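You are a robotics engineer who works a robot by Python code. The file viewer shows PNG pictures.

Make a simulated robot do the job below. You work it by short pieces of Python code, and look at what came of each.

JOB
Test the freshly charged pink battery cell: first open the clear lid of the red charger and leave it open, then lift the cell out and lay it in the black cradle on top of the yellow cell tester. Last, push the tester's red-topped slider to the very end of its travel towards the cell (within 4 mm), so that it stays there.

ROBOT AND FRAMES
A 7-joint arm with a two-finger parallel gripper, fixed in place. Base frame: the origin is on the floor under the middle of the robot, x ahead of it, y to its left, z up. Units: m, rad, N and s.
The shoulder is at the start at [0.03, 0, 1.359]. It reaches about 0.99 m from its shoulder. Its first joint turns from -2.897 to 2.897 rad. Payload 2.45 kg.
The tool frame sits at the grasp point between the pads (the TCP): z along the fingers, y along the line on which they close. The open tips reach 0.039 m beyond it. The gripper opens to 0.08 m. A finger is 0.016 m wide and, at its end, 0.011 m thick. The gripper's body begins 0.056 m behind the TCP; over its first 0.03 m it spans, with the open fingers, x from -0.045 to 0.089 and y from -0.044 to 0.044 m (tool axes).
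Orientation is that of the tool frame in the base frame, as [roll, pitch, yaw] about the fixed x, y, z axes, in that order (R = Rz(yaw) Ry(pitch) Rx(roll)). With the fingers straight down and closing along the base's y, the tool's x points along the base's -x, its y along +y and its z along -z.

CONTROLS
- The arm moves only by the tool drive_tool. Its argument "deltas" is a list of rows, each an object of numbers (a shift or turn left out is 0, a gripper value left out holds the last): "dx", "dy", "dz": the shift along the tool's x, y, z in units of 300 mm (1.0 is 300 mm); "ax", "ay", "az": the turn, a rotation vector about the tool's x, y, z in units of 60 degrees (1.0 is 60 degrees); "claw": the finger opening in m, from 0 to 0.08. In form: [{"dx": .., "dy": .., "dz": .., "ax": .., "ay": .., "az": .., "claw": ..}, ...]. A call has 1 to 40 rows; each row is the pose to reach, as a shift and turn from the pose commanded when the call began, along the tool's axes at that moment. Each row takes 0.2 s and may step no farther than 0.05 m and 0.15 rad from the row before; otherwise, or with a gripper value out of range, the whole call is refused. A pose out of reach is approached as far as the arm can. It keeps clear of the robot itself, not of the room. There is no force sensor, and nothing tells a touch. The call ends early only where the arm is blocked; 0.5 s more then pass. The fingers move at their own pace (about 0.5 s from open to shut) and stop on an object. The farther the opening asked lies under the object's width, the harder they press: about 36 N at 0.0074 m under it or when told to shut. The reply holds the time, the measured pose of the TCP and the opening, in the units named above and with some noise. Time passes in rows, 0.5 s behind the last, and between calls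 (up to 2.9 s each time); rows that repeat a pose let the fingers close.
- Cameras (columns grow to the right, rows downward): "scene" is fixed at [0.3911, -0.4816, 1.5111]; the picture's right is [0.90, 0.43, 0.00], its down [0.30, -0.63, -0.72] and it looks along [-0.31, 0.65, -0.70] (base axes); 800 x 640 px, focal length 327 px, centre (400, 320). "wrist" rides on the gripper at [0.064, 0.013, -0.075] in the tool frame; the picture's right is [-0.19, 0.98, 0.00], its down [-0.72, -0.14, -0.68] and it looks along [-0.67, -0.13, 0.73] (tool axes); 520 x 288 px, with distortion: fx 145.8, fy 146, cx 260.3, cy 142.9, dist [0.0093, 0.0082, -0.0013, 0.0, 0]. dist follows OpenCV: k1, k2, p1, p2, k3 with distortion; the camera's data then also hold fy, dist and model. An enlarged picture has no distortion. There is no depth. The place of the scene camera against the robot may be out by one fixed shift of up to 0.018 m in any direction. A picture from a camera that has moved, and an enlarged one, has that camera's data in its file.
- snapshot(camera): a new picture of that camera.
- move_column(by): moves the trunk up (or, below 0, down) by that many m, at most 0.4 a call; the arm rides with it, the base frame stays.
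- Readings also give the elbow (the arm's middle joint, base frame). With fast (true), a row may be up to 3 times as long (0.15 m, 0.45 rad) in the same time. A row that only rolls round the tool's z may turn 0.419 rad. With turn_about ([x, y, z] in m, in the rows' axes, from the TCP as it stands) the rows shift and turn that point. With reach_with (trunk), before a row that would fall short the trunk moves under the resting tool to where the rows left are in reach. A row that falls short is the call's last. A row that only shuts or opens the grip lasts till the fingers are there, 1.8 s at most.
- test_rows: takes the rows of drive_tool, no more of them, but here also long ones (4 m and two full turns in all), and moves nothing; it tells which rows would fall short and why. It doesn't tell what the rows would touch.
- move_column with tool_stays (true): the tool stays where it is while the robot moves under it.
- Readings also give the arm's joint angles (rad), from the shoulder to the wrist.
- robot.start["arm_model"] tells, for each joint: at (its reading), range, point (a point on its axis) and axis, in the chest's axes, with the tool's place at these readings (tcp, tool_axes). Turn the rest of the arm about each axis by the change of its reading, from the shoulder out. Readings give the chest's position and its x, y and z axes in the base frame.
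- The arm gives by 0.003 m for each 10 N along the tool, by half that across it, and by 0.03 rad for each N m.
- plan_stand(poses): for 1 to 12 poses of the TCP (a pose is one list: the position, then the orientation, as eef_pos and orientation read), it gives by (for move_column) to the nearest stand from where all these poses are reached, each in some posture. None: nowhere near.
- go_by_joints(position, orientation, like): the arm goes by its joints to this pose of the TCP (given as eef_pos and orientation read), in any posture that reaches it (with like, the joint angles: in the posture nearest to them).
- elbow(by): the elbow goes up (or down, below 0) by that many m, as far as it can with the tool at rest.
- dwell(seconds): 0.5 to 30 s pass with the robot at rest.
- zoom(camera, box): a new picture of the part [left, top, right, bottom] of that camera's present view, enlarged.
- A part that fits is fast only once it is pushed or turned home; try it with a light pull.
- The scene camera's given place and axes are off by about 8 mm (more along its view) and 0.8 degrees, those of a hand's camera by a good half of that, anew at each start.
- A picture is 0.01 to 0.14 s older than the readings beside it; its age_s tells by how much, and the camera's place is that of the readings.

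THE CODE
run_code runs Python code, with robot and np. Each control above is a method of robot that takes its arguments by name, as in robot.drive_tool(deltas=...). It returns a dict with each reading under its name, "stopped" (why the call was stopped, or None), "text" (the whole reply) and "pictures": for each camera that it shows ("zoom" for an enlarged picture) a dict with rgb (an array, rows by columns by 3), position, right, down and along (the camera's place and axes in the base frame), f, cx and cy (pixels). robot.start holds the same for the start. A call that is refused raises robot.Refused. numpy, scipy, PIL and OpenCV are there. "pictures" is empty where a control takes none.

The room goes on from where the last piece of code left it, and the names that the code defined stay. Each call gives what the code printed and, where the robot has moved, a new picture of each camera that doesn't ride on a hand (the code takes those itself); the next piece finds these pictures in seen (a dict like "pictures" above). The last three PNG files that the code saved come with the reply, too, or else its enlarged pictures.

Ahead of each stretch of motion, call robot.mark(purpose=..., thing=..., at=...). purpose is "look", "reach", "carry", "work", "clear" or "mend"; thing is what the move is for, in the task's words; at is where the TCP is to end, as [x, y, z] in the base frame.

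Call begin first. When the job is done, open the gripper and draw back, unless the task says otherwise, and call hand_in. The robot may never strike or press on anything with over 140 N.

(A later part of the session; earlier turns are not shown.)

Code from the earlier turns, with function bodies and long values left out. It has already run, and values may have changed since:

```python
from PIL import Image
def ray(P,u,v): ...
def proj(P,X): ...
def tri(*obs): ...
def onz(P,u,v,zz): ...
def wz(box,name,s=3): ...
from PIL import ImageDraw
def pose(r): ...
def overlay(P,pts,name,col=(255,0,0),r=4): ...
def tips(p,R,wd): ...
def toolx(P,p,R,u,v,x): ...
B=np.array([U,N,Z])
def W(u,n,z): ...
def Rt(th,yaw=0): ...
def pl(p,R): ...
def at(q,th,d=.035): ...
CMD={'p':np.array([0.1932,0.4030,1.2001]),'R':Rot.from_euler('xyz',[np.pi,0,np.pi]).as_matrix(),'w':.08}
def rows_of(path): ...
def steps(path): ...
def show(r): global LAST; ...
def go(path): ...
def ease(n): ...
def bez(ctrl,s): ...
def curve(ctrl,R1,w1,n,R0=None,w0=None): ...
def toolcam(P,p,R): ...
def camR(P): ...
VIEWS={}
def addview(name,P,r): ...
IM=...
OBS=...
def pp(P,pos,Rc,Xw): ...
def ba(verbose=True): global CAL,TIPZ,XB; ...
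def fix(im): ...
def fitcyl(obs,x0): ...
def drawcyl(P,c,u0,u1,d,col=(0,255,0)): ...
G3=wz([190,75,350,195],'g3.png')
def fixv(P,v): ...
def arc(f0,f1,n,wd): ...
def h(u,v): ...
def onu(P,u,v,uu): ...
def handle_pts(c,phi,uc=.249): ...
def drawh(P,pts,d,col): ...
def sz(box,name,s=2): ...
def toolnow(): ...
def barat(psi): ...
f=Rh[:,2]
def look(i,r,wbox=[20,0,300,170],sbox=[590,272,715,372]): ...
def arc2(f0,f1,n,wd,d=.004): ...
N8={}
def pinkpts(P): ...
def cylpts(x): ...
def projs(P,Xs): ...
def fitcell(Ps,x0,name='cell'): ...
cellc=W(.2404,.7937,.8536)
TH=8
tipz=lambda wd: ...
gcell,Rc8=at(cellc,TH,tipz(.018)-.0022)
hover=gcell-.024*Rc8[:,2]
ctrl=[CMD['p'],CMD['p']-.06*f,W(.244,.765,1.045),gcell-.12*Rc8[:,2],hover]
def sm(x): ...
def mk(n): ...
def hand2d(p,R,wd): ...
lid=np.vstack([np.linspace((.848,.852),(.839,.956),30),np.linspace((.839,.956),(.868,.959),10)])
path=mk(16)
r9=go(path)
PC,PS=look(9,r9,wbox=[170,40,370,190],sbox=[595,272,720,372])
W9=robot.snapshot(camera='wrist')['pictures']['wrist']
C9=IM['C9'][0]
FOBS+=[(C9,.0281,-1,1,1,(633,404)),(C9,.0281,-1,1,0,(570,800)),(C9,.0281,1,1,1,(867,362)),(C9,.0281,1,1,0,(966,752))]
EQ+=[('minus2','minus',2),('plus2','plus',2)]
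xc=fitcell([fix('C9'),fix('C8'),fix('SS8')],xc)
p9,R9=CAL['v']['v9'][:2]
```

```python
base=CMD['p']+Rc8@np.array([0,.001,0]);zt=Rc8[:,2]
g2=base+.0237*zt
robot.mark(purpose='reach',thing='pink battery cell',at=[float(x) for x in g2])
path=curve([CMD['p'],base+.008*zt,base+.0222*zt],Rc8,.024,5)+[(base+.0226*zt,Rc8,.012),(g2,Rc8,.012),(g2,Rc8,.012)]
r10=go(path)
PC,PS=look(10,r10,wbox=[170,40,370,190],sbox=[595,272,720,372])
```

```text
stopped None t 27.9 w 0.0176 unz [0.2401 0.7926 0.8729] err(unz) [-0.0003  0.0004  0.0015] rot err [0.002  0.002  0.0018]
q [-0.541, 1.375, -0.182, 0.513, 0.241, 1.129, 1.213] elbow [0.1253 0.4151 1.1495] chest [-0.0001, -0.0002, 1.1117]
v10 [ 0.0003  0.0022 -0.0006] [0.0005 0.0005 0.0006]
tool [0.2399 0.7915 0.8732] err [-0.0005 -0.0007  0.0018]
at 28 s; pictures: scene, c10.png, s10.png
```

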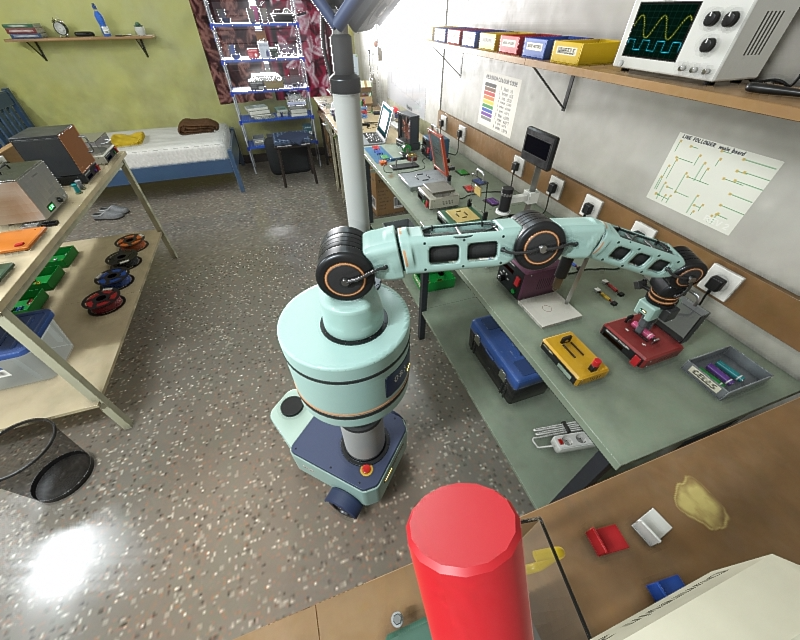

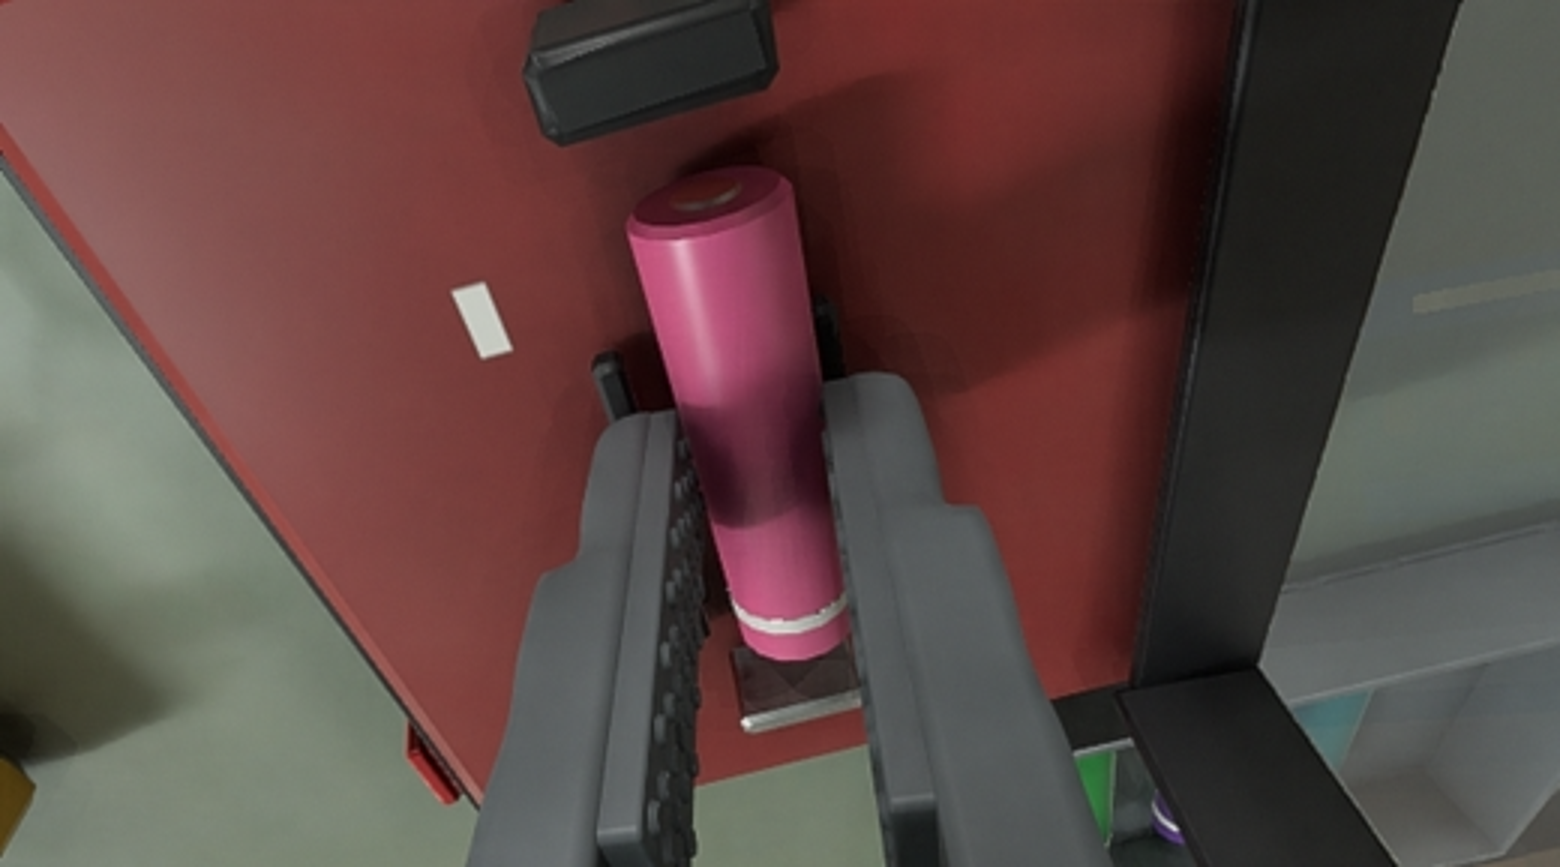

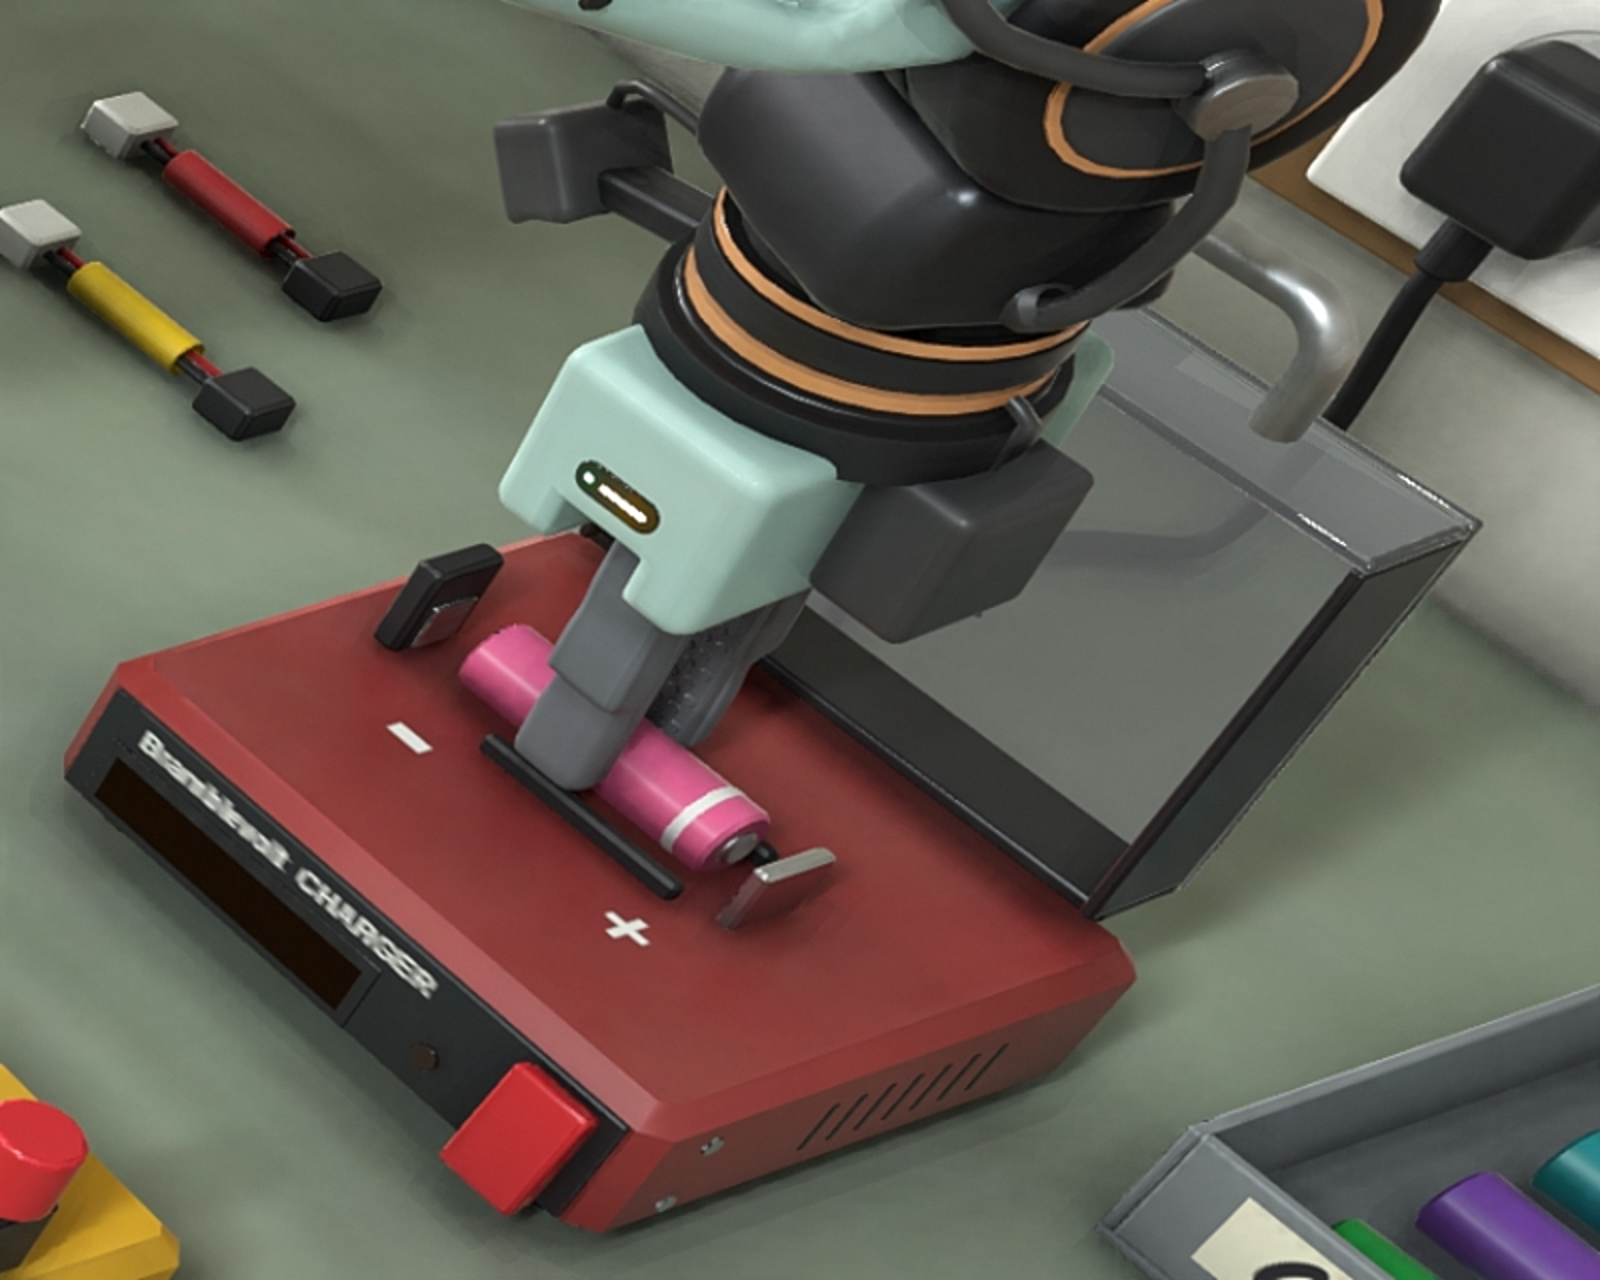

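```python
OBS['minus2']['C10']=(482,320);OBS['crF0']['C10']=(608,365);OBS['hingeR']['C10']=(1120,694)
C10=IM['C10'][0]
FOBS+=[(C10,.0176,-1,1,1,(676,411)),(C10,.0176,-1,1,0,(637,838)),(C10,.0176,1,1,1,(824,383)),(C10,.0176,1,1,0,(890,800))]
ba(False)
p10,R10=CAL['v']['v10'][:2];print('tool',B@p10,'cell in tool',R10.T@(W(*xc[:3])-p10))
P=fix('C10');im=Image.fromarray(P['rgb']).copy();d=ImageDraw.Draw(im)
xx=np.array([xc[0],xc[1]-.0006,XB['minus2'][2]+.009,0.,.063,.009]);q=projs(P,cylpts(xx));d.line([tuple(a) for a in q[:60]],fill=(0,255,0));d.line([tuple(a) for a in q[60:]],fill=(0,255,0));im.save('o1.png')
# tester: end block corners, slider block
T2f=fix('T2');T1f=fix('T1');S3f=fix('S3');WAf=fix('WA')
for nm,ob in(('blk top front +u',((T2f,292,236),(T1f,634,369),(S3f,268,154))),('blk top back +u',((T2f,553,141),(T1f,773,324),(S3f,340,133))),('blk top back -u',((T2f,510,86),(T1f,750,296),(S3f,326,122)))):
    x,r=tri(*ob);print(nm,B@x,r)
zt_=.8395
print('block foot front',B@onz(S3f,252,192,zt_),'block foot back',B@onz(S3f,322,170,zt_))
print('slider foot',B@onz(S3f,462,392,zt_),B@onz(S3f,491,419,zt_),B@onz(S3f,533,404,zt_),B@onz(T2f,756,680,zt_),B@onz(T2f,832,628,zt_))
for nm,ob in(('top corner FL',((T1f,327,255),(S3f,126,161),(WAf,437,213))),('top corner BL',((T1f,797,138),(S3f,322,101),(WAf,768,370))),('top BR',((T1f,1161,662),(S3f,617,387)))):
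    x,r=tri(*ob);print(nm,B@x,r)
```

```text
big lidFLtop WB [-0.6884  4.9988]
 big slidertop WA [-1.139   5.3023]
 big hingeR C9 [-6.3539  4.1285]
 big finger 0.08 -1 1 0 [-0.7118 -8.909 ]
 big finger 0.03 -1 -1 0 [ 8.7864 -0.7294]
 big finger 0.0176 -1 1 0 [-5.3713 -6.1359]
 big finger 0.0176 1 1 0 [10.8032  2.6066]
cost 26.613562314850725 wrist [-0.004  -0.0049  0.0021  0.004  -0.0086  0.002 ] scene [ 0.0045 -0.0048  0.0041  0.0043 -0.0014 -0.0016] finger [0.0078 0.0009 0.0588] {0.0176: np.float64(0.01949082696688051), 0.0202: np.float64(0.020828417908333088), 0.0281: np.float64(0.02297858220968749), 0.03: np.float64(0.023712681922719924), 0.08: np.float64(0.03914889410864811)}
v0 [-0.     -0.0001 -0.0001 -0.0005  0.0013  0.0001]
v1 [ 0.0002 -0.0004 -0.0002 -0.0016 -0.0007 -0.0006]
v2 [-0.0006  0.0005  0.0001  0.0007  0.0008  0.0002]
v3 [ 0.  0.  0.  0. -0.  0.]
v6 [ 0.0001  0.0001  0.      0.0001 -0.0001 -0.    ]
v8 [ 0.0004  0.      0.0001 -0.0001 -0.0005  0.0004]
v9 [-0.0006 -0.0003 -0.0001 -0.0001  0.0002 -0.0006]
v10 [ 0.0004  0.0002  0.0001  0.     -0.0001  0.0004]
tool [0.24   0.7919 0.8733] cell in tool [-0.0004  0.0002  0.0199]
blk top front +u [0.2003 0.5556 0.8589] [0.0008, 0.0004, 0.0011]
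blk top back +u [0.2002 0.5839 0.86  ] [0.0004, 0.0002, 0.0002]
blk top back -u [0.1941 0.5836 0.8593] [0.0002, 0.0002, 0.0003]
block foot front [0.1997 0.5561 0.8395] block foot back [0.1993 0.5859 0.8395]
slider foot [0.2932 0.5627 0.8395] [0.3049 0.5637 0.8395] [0.3046 0.5808 0.8395] [0.295  0.5618 0.8395] [0.2948 0.5788 0.8395]
top corner FL [0.1711 0.5264 0.8373] [0.0008, 0.0006, 0.0005]
top corner BL [0.1702 0.6131 0.8375] [0.0006, 0.0018, 0.0015]
top BR [0.3073 0.6143 0.8371] [0.0006, 0.0006]
at 28 s; pictures: o1.png
```

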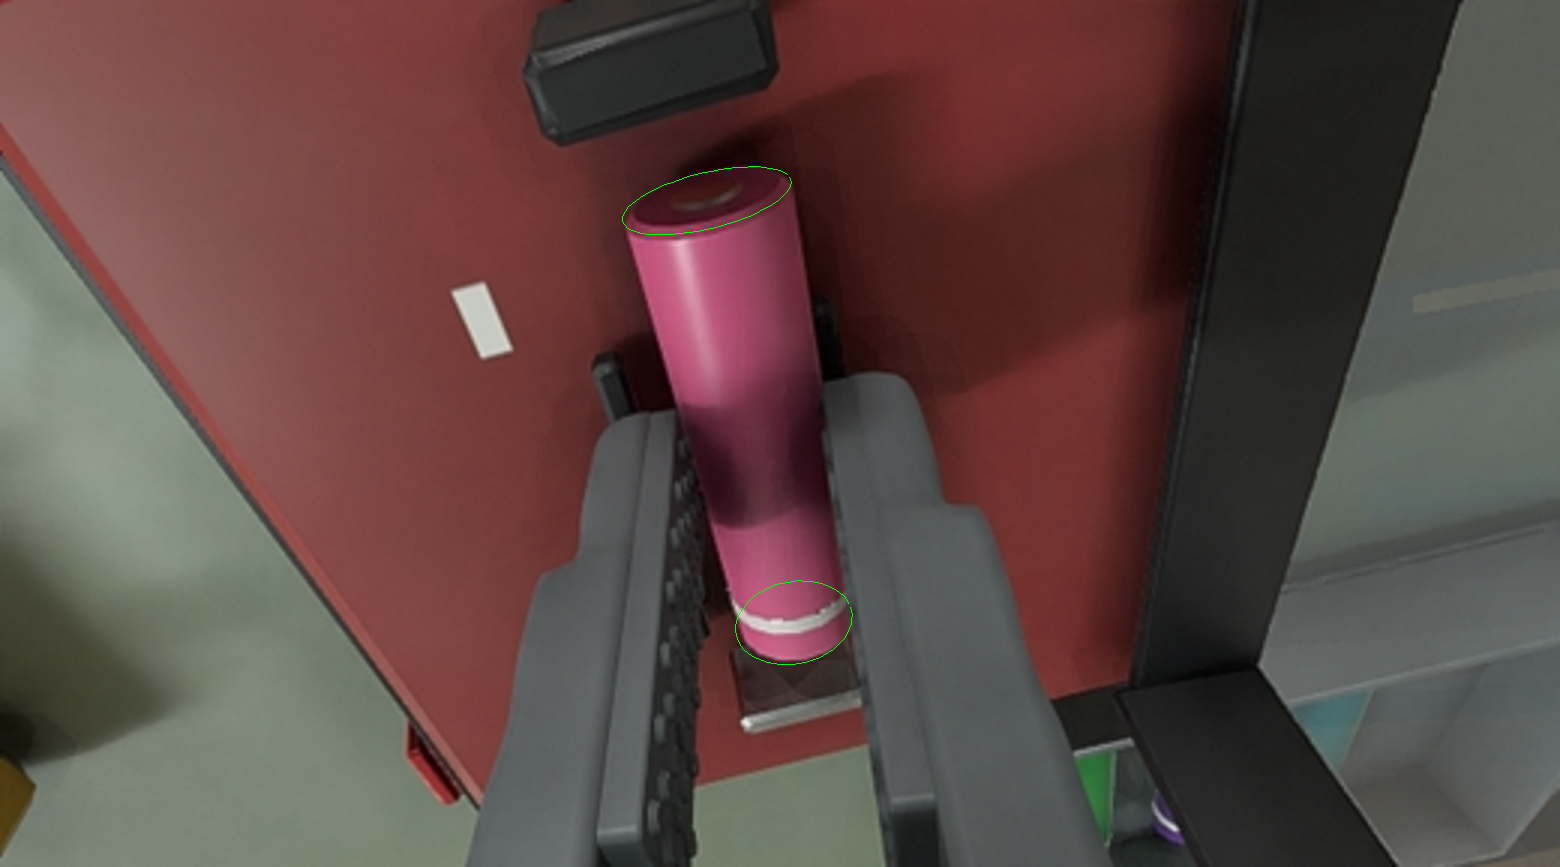

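```python
Rv=Rt(0)
place=W(.2350,.5702,.8483+.020)
hov2=place+W(.002,0,.010)
robot.mark(purpose='carry',thing='pink battery cell to the black cradle of the tester',at=[float(x) for x in place])
ctrl=[CMD['p'],CMD['p']-.075*zt,W(.238,.572,.955),hov2]
path=[(bez(ctrl,s),Rt(8*(1-sm((s-.2)/.6))),.012) for s in ease(15)]
print(steps(path),[tuple((B@q[0])[1:].round(3)) for q in path])
tr=robot.test_rows(deltas=rows_of(path))['text'];print(tr)
if 'every row' in tr:
    r11=go(path)
    PC,PS=look(11,r11,wbox=[160,20,380,190],sbox=[520,300,645,400])
```

```text
(np.float64(0.033760622729795214), 0.036118180154040204) [(np.float64(0.792), np.float64(0.874)), (np.float64(0.79), np.float64(0.881)), (np.float64(0.784), np.float64(0.891)), (np.float64(0.773), np.float64(0.903)), (np.float64(0.753), np.float64(0.915)), (np.float64(0.727), np.float64(0.924)), (np.float64(0.695), np.float64(0.93)), (np.float64(0.661), np.float64(0.931)), (np.float64(0.63), np.float64(0.928)), (np.float64(0.604), np.float64(0.92)), (np.float64(0.586), np.float64(0.909)), (np.float64(0.576), np.float64(0.898)), (np.float64(0.572), np.float64(0.888)), (np.float64(0.57), np.float64(0.881)), (np.float64(0.57), np.float64(0.878))]
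every row is in reach
stopped None t 31.3 w 0.0176 unz [0.2365 0.5704 0.8764] err(unz) [-0.0005  0.0002 -0.0019] rot err [0.0026 0.001  0.0028]
q [-0.539, 0.846, -0.182, 1.644, 0.22, 0.668, 1.028] elbow [0.1068 0.3367 1.3506] chest [0.0001, -0.0001, 1.1116]
v11 [ 0.0009  0.0021 -0.002 ] [0.0015 0.0007 0.002 ]
tool [0.236  0.5693 0.8774] err [-0.001  -0.0009 -0.0009]
at 31 s; pictures: scene, c11.png, s11.png
```

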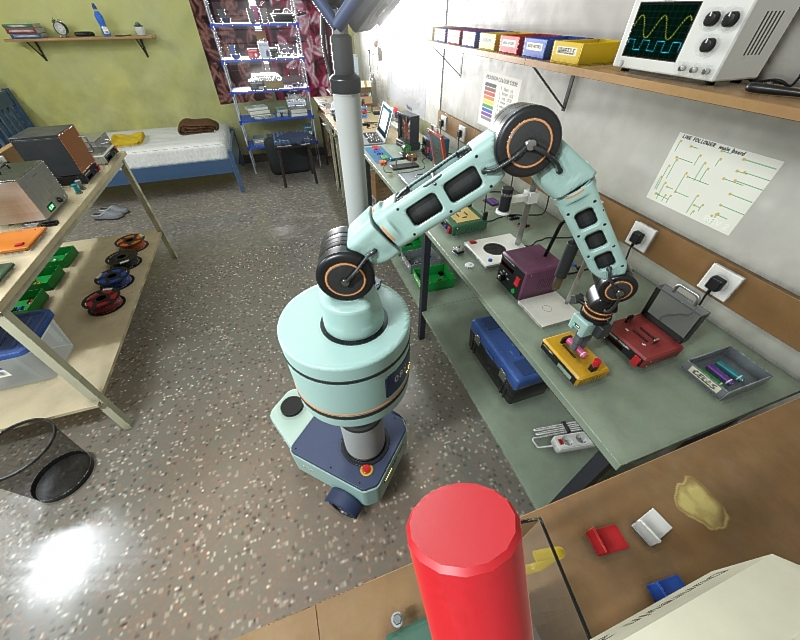

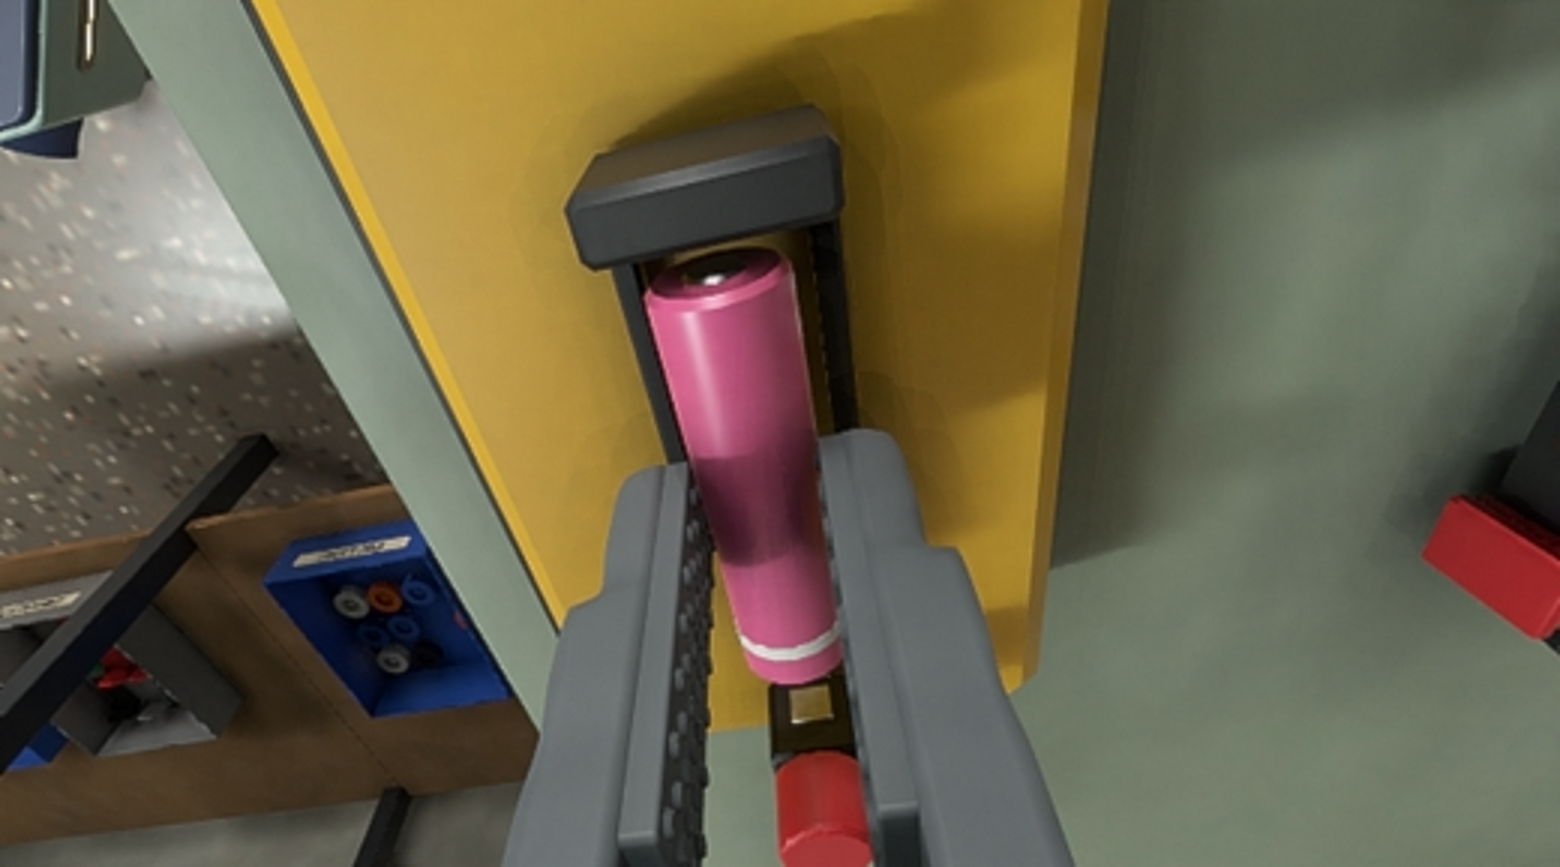

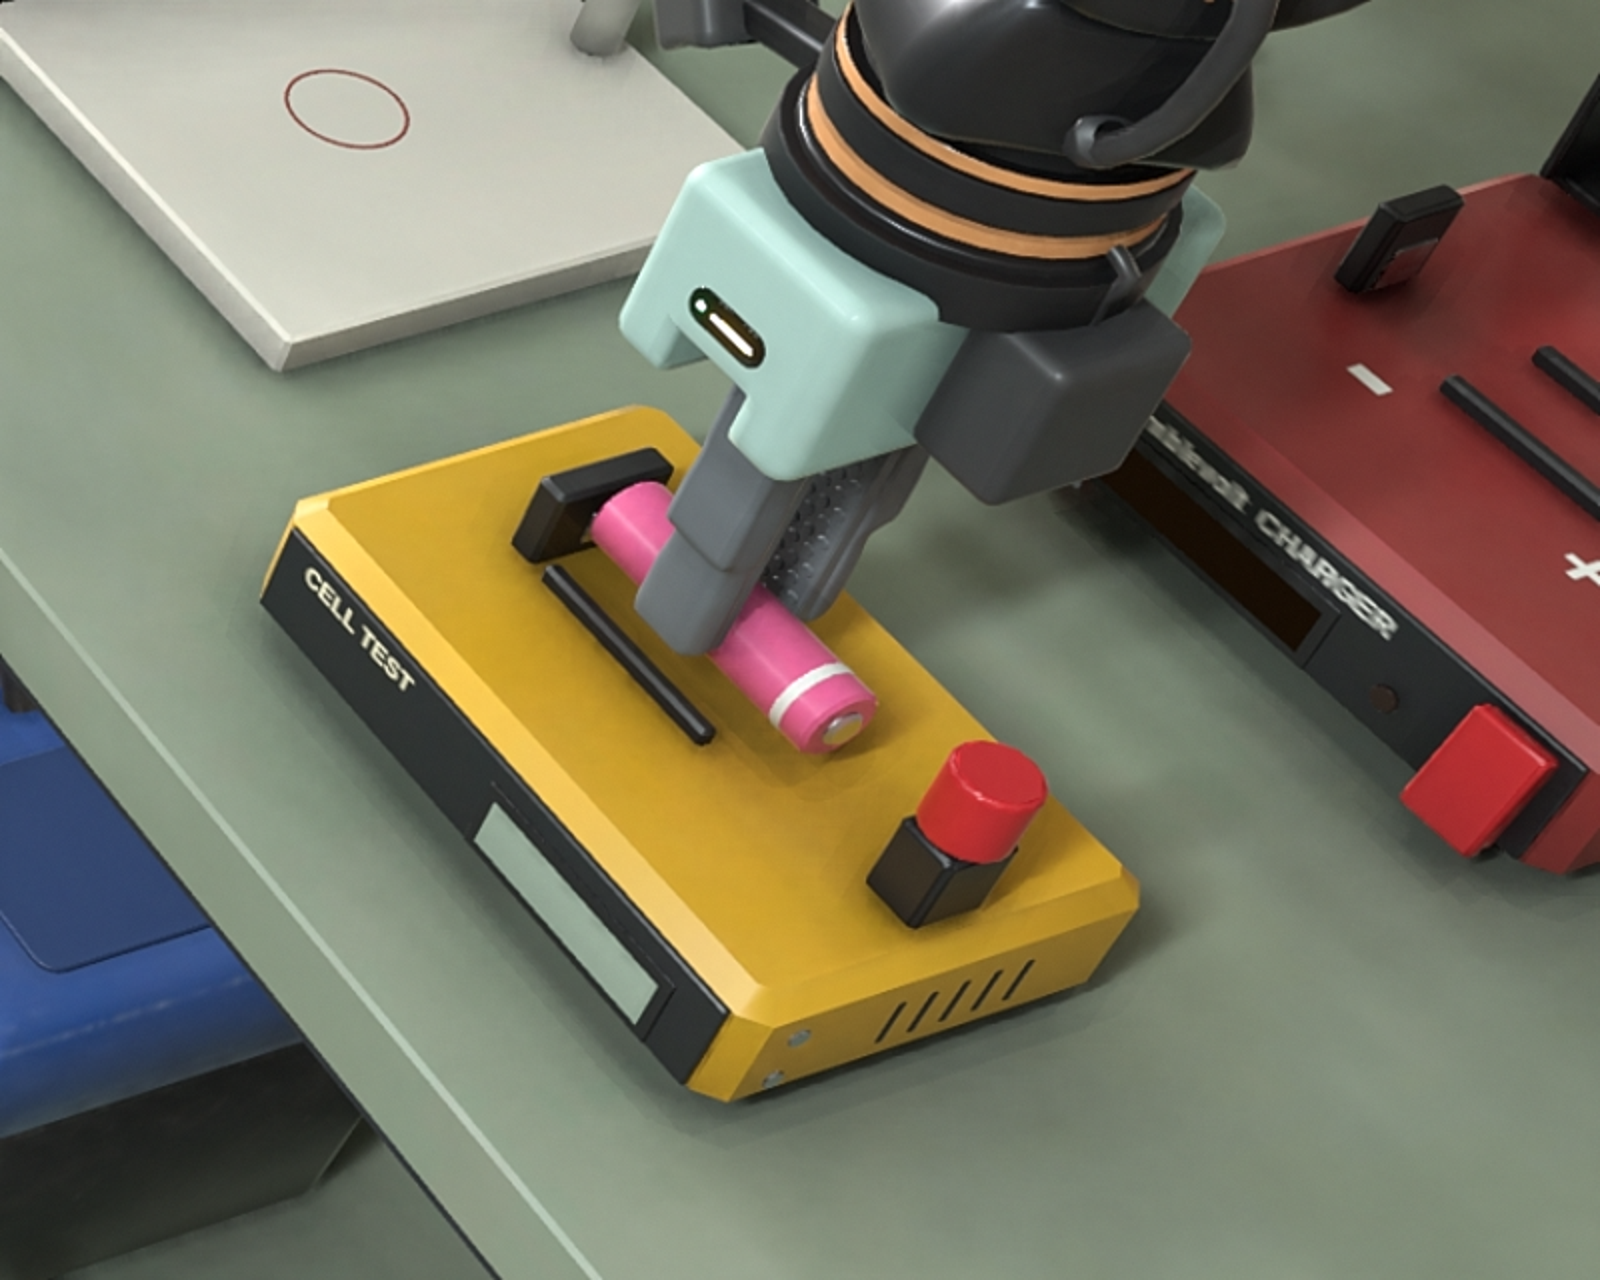

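```python
OBS['splate']['C11']=(811,703)
OBS['slidertop']['SS11']=(998,773);OBS['railF']['SS11']=(705,733);OBS['railF0']['SS11']=(553,575)
OBS['blkTB']=dict(C11=(838,213),T2=(553,141),T1=(773,324),SS11=(671,467))
OBS['blkTF']=dict(C11=(592,268),T2=(292,236),T1=(634,369))
ba(False)
p11,R11=CAL['v']['v11'][:2];print('tool',B@p11,B@(p11-CMD['p']))
for k in('railF','railB','railF0','railB0','splate','slidertop','blkTB','blkTF'):print(k,XB[k])
xc2=fitcell([fix('C11'),fix('SS11')],[.236,.57,.857,0,.063,.009])
print('cell in tool',R11.T@(W(*xc2[:3])-p11))
P=fix('SS11');print('nub',onu(P,845,727,xc2[0]+.033))
```

```text
big lidBRtop C2 [-5.0992  1.2479]
 big slidertop WA [-1.1493  5.8911]
 big hingeR C9 [-6.731   3.9404]
 big finger 0.08 -1 1 0 [-0.5766 -8.6755]
 big finger 0.03 -1 -1 0 [ 8.6767 -0.761 ]
 big finger 0.0176 -1 1 0 [-5.5188 -6.0908]
 big finger 0.0176 1 1 0 [10.9022  2.6083]
cost 29.5482742293259 wrist [-0.004  -0.0049  0.002   0.0039 -0.0087  0.0021] scene [ 0.0058 -0.0054  0.0033  0.0056 -0.0022 -0.0018] finger [0.0078 0.0009 0.0588] {0.0176: np.float64(0.01944304994075163), 0.0202: np.float64(0.020781495332658714), 0.0281: np.float64(0.0229348979303408), 0.03: np.float64(0.023665311701759482), 0.08: np.float64(0.03910142852280562)}
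v0 [-0.     -0.0001 -0.0001 -0.0006  0.0015  0.0001]
v1 [ 0.0002 -0.0004 -0.0002 -0.0015 -0.0006 -0.0007]
v2 [-0.0008  0.0004  0.0002  0.0007  0.0006  0.0001]
v3 [ 0. -0.  0. -0. -0.  0.]
v6 [ 0.0001  0.0001  0.      0.0002 -0.0001 -0.    ]
v8 [ 0.0004  0.      0.0001 -0.0001 -0.0005  0.0004]
v9 [-0.0007 -0.0003 -0.0001 -0.0001  0.0002 -0.0006]
v10 [ 0.0003  0.0002  0.0001  0.     -0.      0.0004]
v11 [ 0.0001  0.0001 -0.      0.     -0.      0.0001]
tool [0.236  0.5695 0.8774] [-0.001  -0.0007 -0.0009]
railF [0.2523 0.5566 0.8421]
railB [0.2526 0.5835 0.842 ]
railF0 [0.2056 0.556  0.842 ]
railB0 [0.2055 0.5831 0.8419]
splate [0.2937 0.5699 0.8475]
slidertop [0.2994 0.5695 0.8785]
blkTB [0.2001 0.5837 0.8606]
blkTF [0.2005 0.5559 0.8599]
cell [0.2364 0.5691 0.8582 0.0062 0.0594 0.0081] yaw deg 0.35317235114776874 rms px 56.437370783689154
cell in tool [-0.0004 -0.0004  0.0191]
nub [0.2694 0.5687 0.859 ]
at 31 s; pictures: cell.png
```

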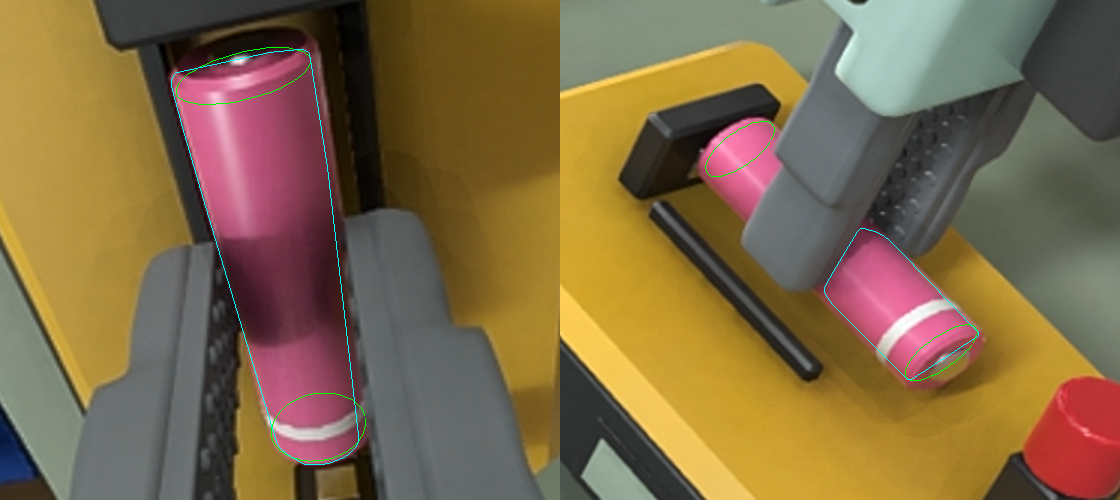

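```python
tgt=CMD['p']+W(-.0023,.0004,-.0092)
robot.mark(purpose='carry',thing='pink battery cell to the black cradle of the tester',at=[float(x) for x in tgt])
path=curve([CMD['p'],CMD['p']+W(-.0023,.0004,-.003),tgt],Rv,.012,4)+[(tgt,Rv,.012),(tgt,Rv,.024)]
r12=go(path)
PC,PS=look(12,r12,wbox=[160,20,380,190],sbox=[520,300,645,400])
```

```text
stopped None t 33.0 w 0.0243 unz [0.2335 0.5688 0.8691] err(unz) [-0.0012 -0.0018 -0.    ] rot err [0.0036 0.001  0.0028]
q [-0.543, 0.859, -0.178, 1.648, 0.223, 0.653, 1.03] elbow [0.1069 0.3396 1.346 ] chest [0.0, -0.0001, 1.1116]
v12 [ 0.001  -0.0014 -0.0004] [ 0.0008 -0.0008  0.0016]
tool [0.233  0.5695 0.8693] err [-0.0017 -0.0011  0.0002]
at 33 s; pictures: scene, c12.png, s12.png
```

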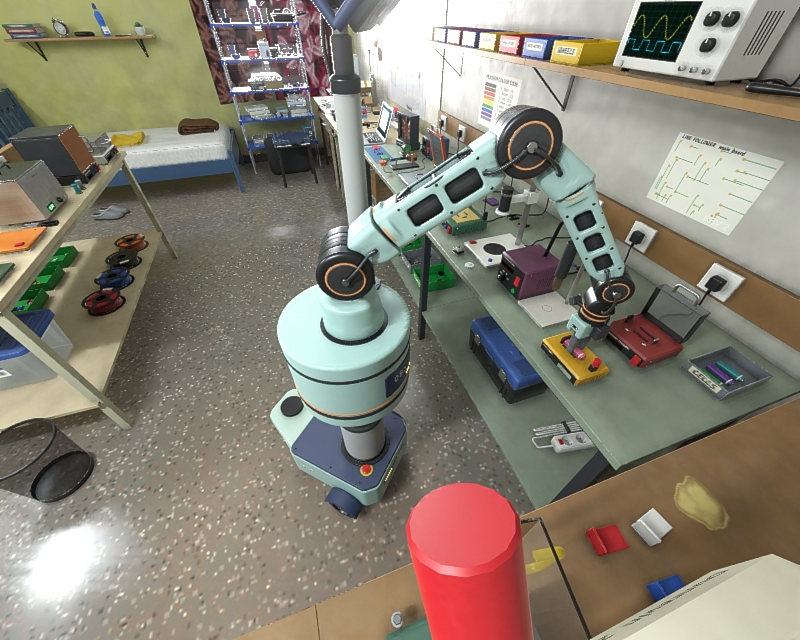

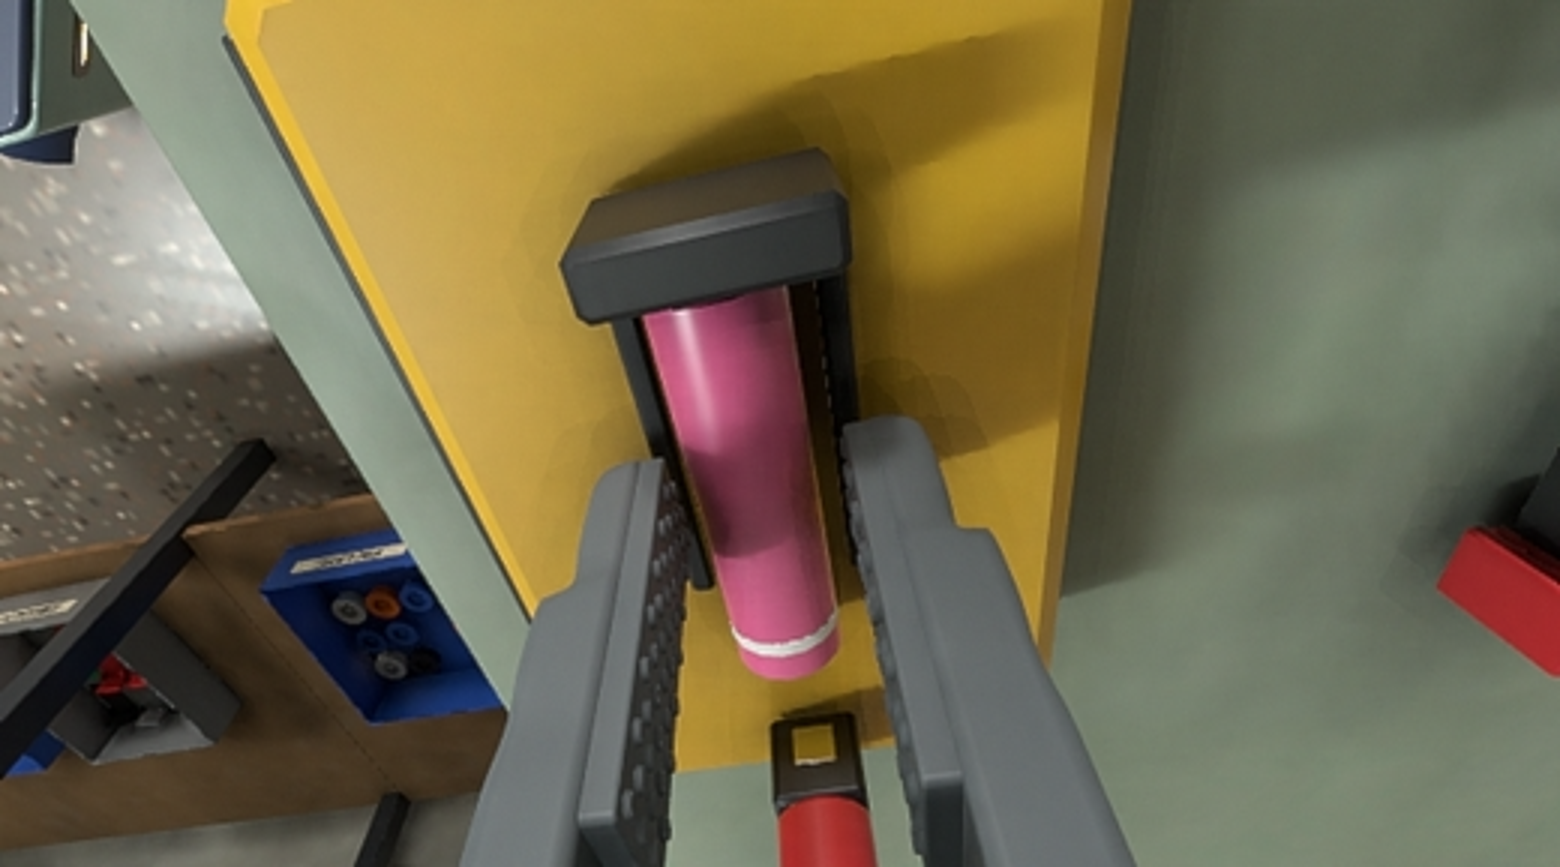

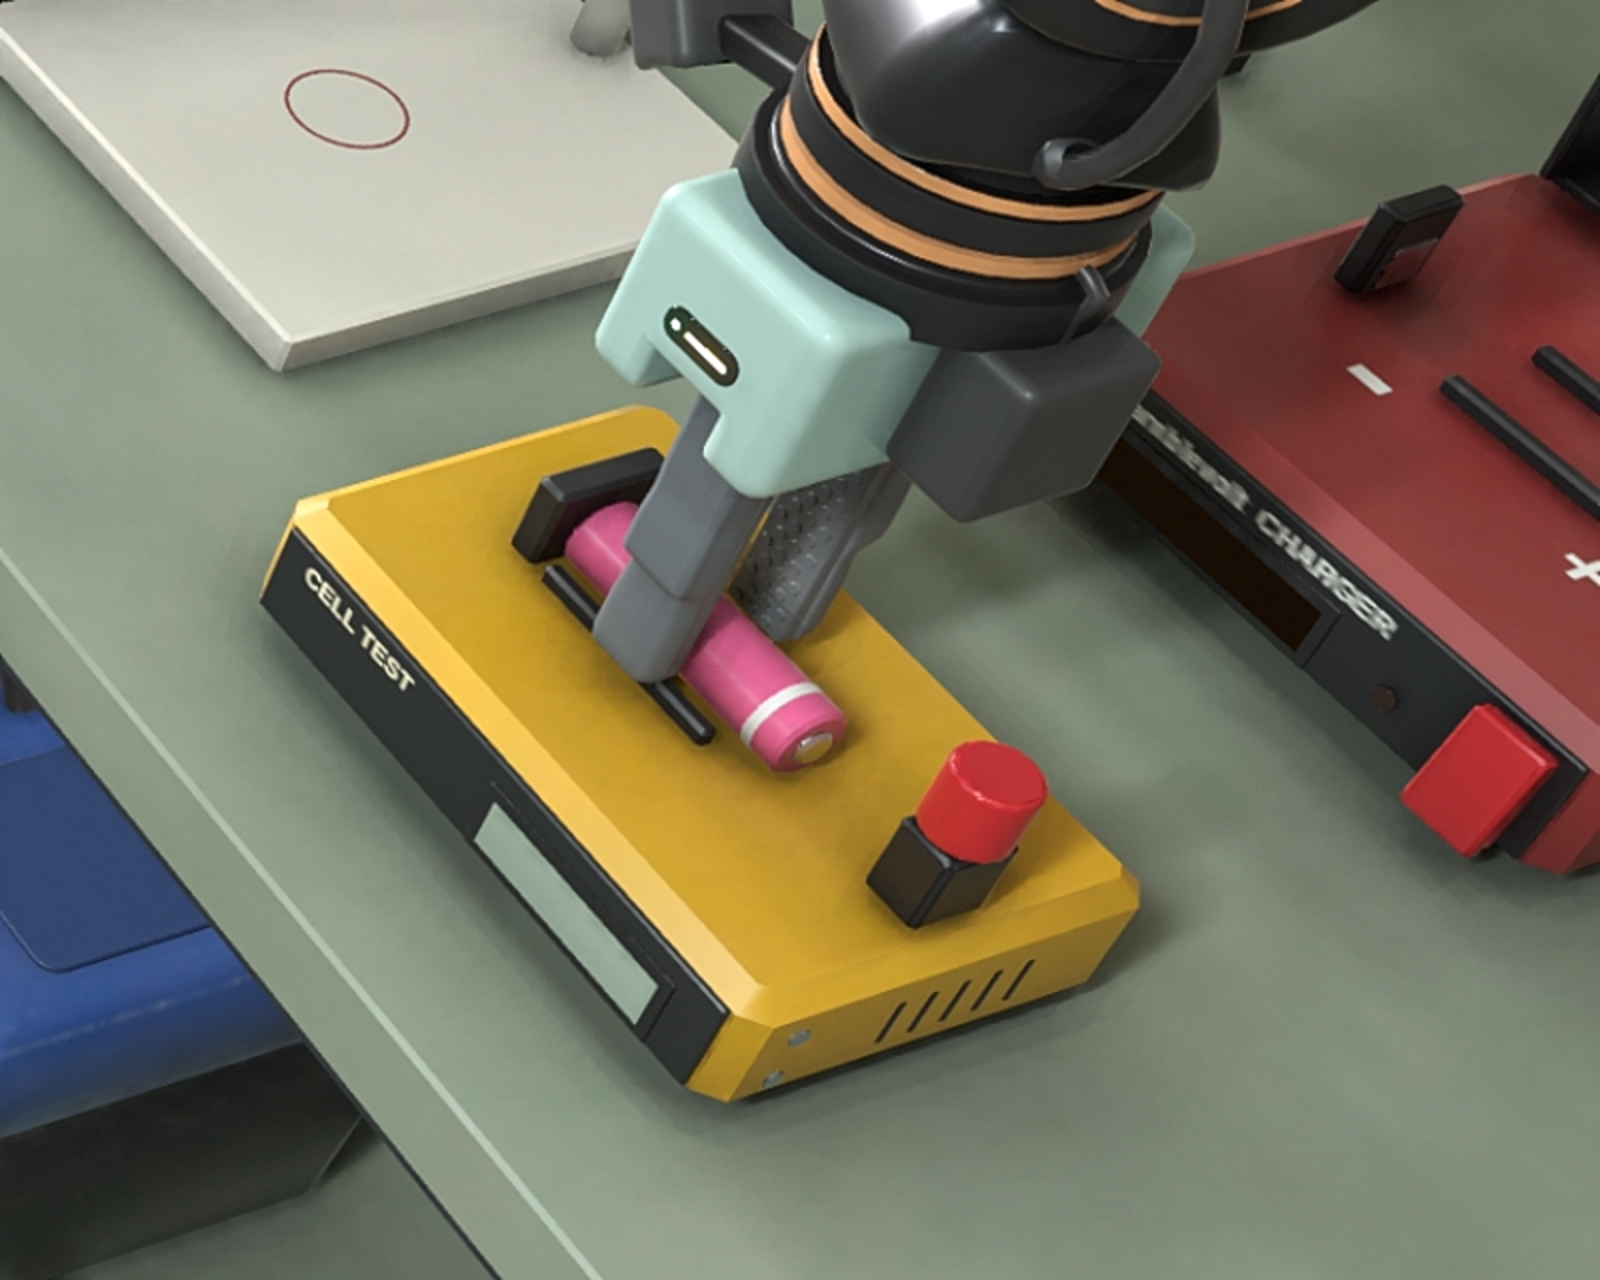

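```python
PS=fix('SS12');print('nub',B@onz(PS,815,747,.8485),'knob r',np.linalg.norm(onz(PS,949,765,.8785)-onz(PS,1047,782,.8785))/2)
prep=W(.3255,.5706,.876)
ctrl=[CMD['p'],W(.2347,.5706,.925),W(.29,.5706,.93),W(.342,.5706,.94),prep]
path=[]
for s in ease(11):
    p=bez(ctrl,s);path.append((p,Rv,.024 if (p[2]<.888 and s<.5) else 0.0))
for s in np.linspace(0,1,21):
    q=B@bez(ctrl,s);du=max(abs(q[0]-.0013-.2994)-.008-.0088,0);dz=max(q[2]-tipz(.024 if s<.4 else 0)-.8785,0);print(round(s,2),q[[0,2]],round(np.hypot(du,dz),4),end=' | ')
print(steps(path),[q[2] for q in path])
robot.mark(purpose='reach',thing="tester's red-topped slider",at=[float(x) for x in prep])
r13=go(path)
PC,PS=look(13,r13,wbox=[160,0,380,170],sbox=[520,300,645,400])
```

```text
nub [0.266  0.5693 0.8485] knob r 0.008838570898948137
0.0 [0.2347 0.8691] 0.0492 | 0.05 [0.2355 0.8795] 0.0484 | 0.1 [0.2378 0.8886] 0.0461 | 0.15 [0.2414 0.8965] 0.0425 | 0.2 [0.2461 0.9032] 0.0379 | 0.25 [0.2517 0.9089] 0.0333 | 0.3 [0.2582 0.9136] 0.0291 | 0.35 [0.2652 0.9175] 0.0256 | 0.4 [0.2726 0.9205] 0.0301 | 0.45 [0.2803 0.9227] 0.0303 | 0.5 [0.2879 0.9241] 0.0315 | 0.55 [0.2955 0.9246] 0.032 | 0.6 [0.3027 0.9241] 0.0315 | 0.65 [0.3093 0.9227] 0.0301 | 0.7 [0.3153 0.9203] 0.0277 | 0.75 [0.3204 0.9167] 0.0242 | 0.8 [0.3243 0.9118] 0.0203 | 0.85 [0.327  0.9054] 0.016 | 0.9 [0.3283 0.8975] 0.0118 | 0.95 [0.3278 0.8877] 0.0103 | 1.0 [0.3255 0.876 ] 0.008 | (np.float64(0.021780672198591772), 0.0) [0.024, 0.024, 0.0, 0.0, 0.0, 0.0, 0.0, 0.0, 0.0, 0.0, 0.0]
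stopped None t 35.7 w 0.0 unz [0.3244 0.5702 0.8748] err(unz) [-0.0011 -0.0004 -0.0012] rot err [0.0026 0.001  0.0028]
q [-0.4, 0.918, -0.182, 1.491, 0.213, 0.749, 0.916] elbow [0.1597 0.3425 1.3267] chest [0.0001, -0.0001, 1.1116]
v13 [ 0.0025 -0.0005 -0.0018] [0.002  0.0005 0.0026]
tool [0.3232 0.5705 0.8757] err [-0.0023 -0.0001 -0.0003]
at 36 s; pictures: scene, c13.png, s13.png
```

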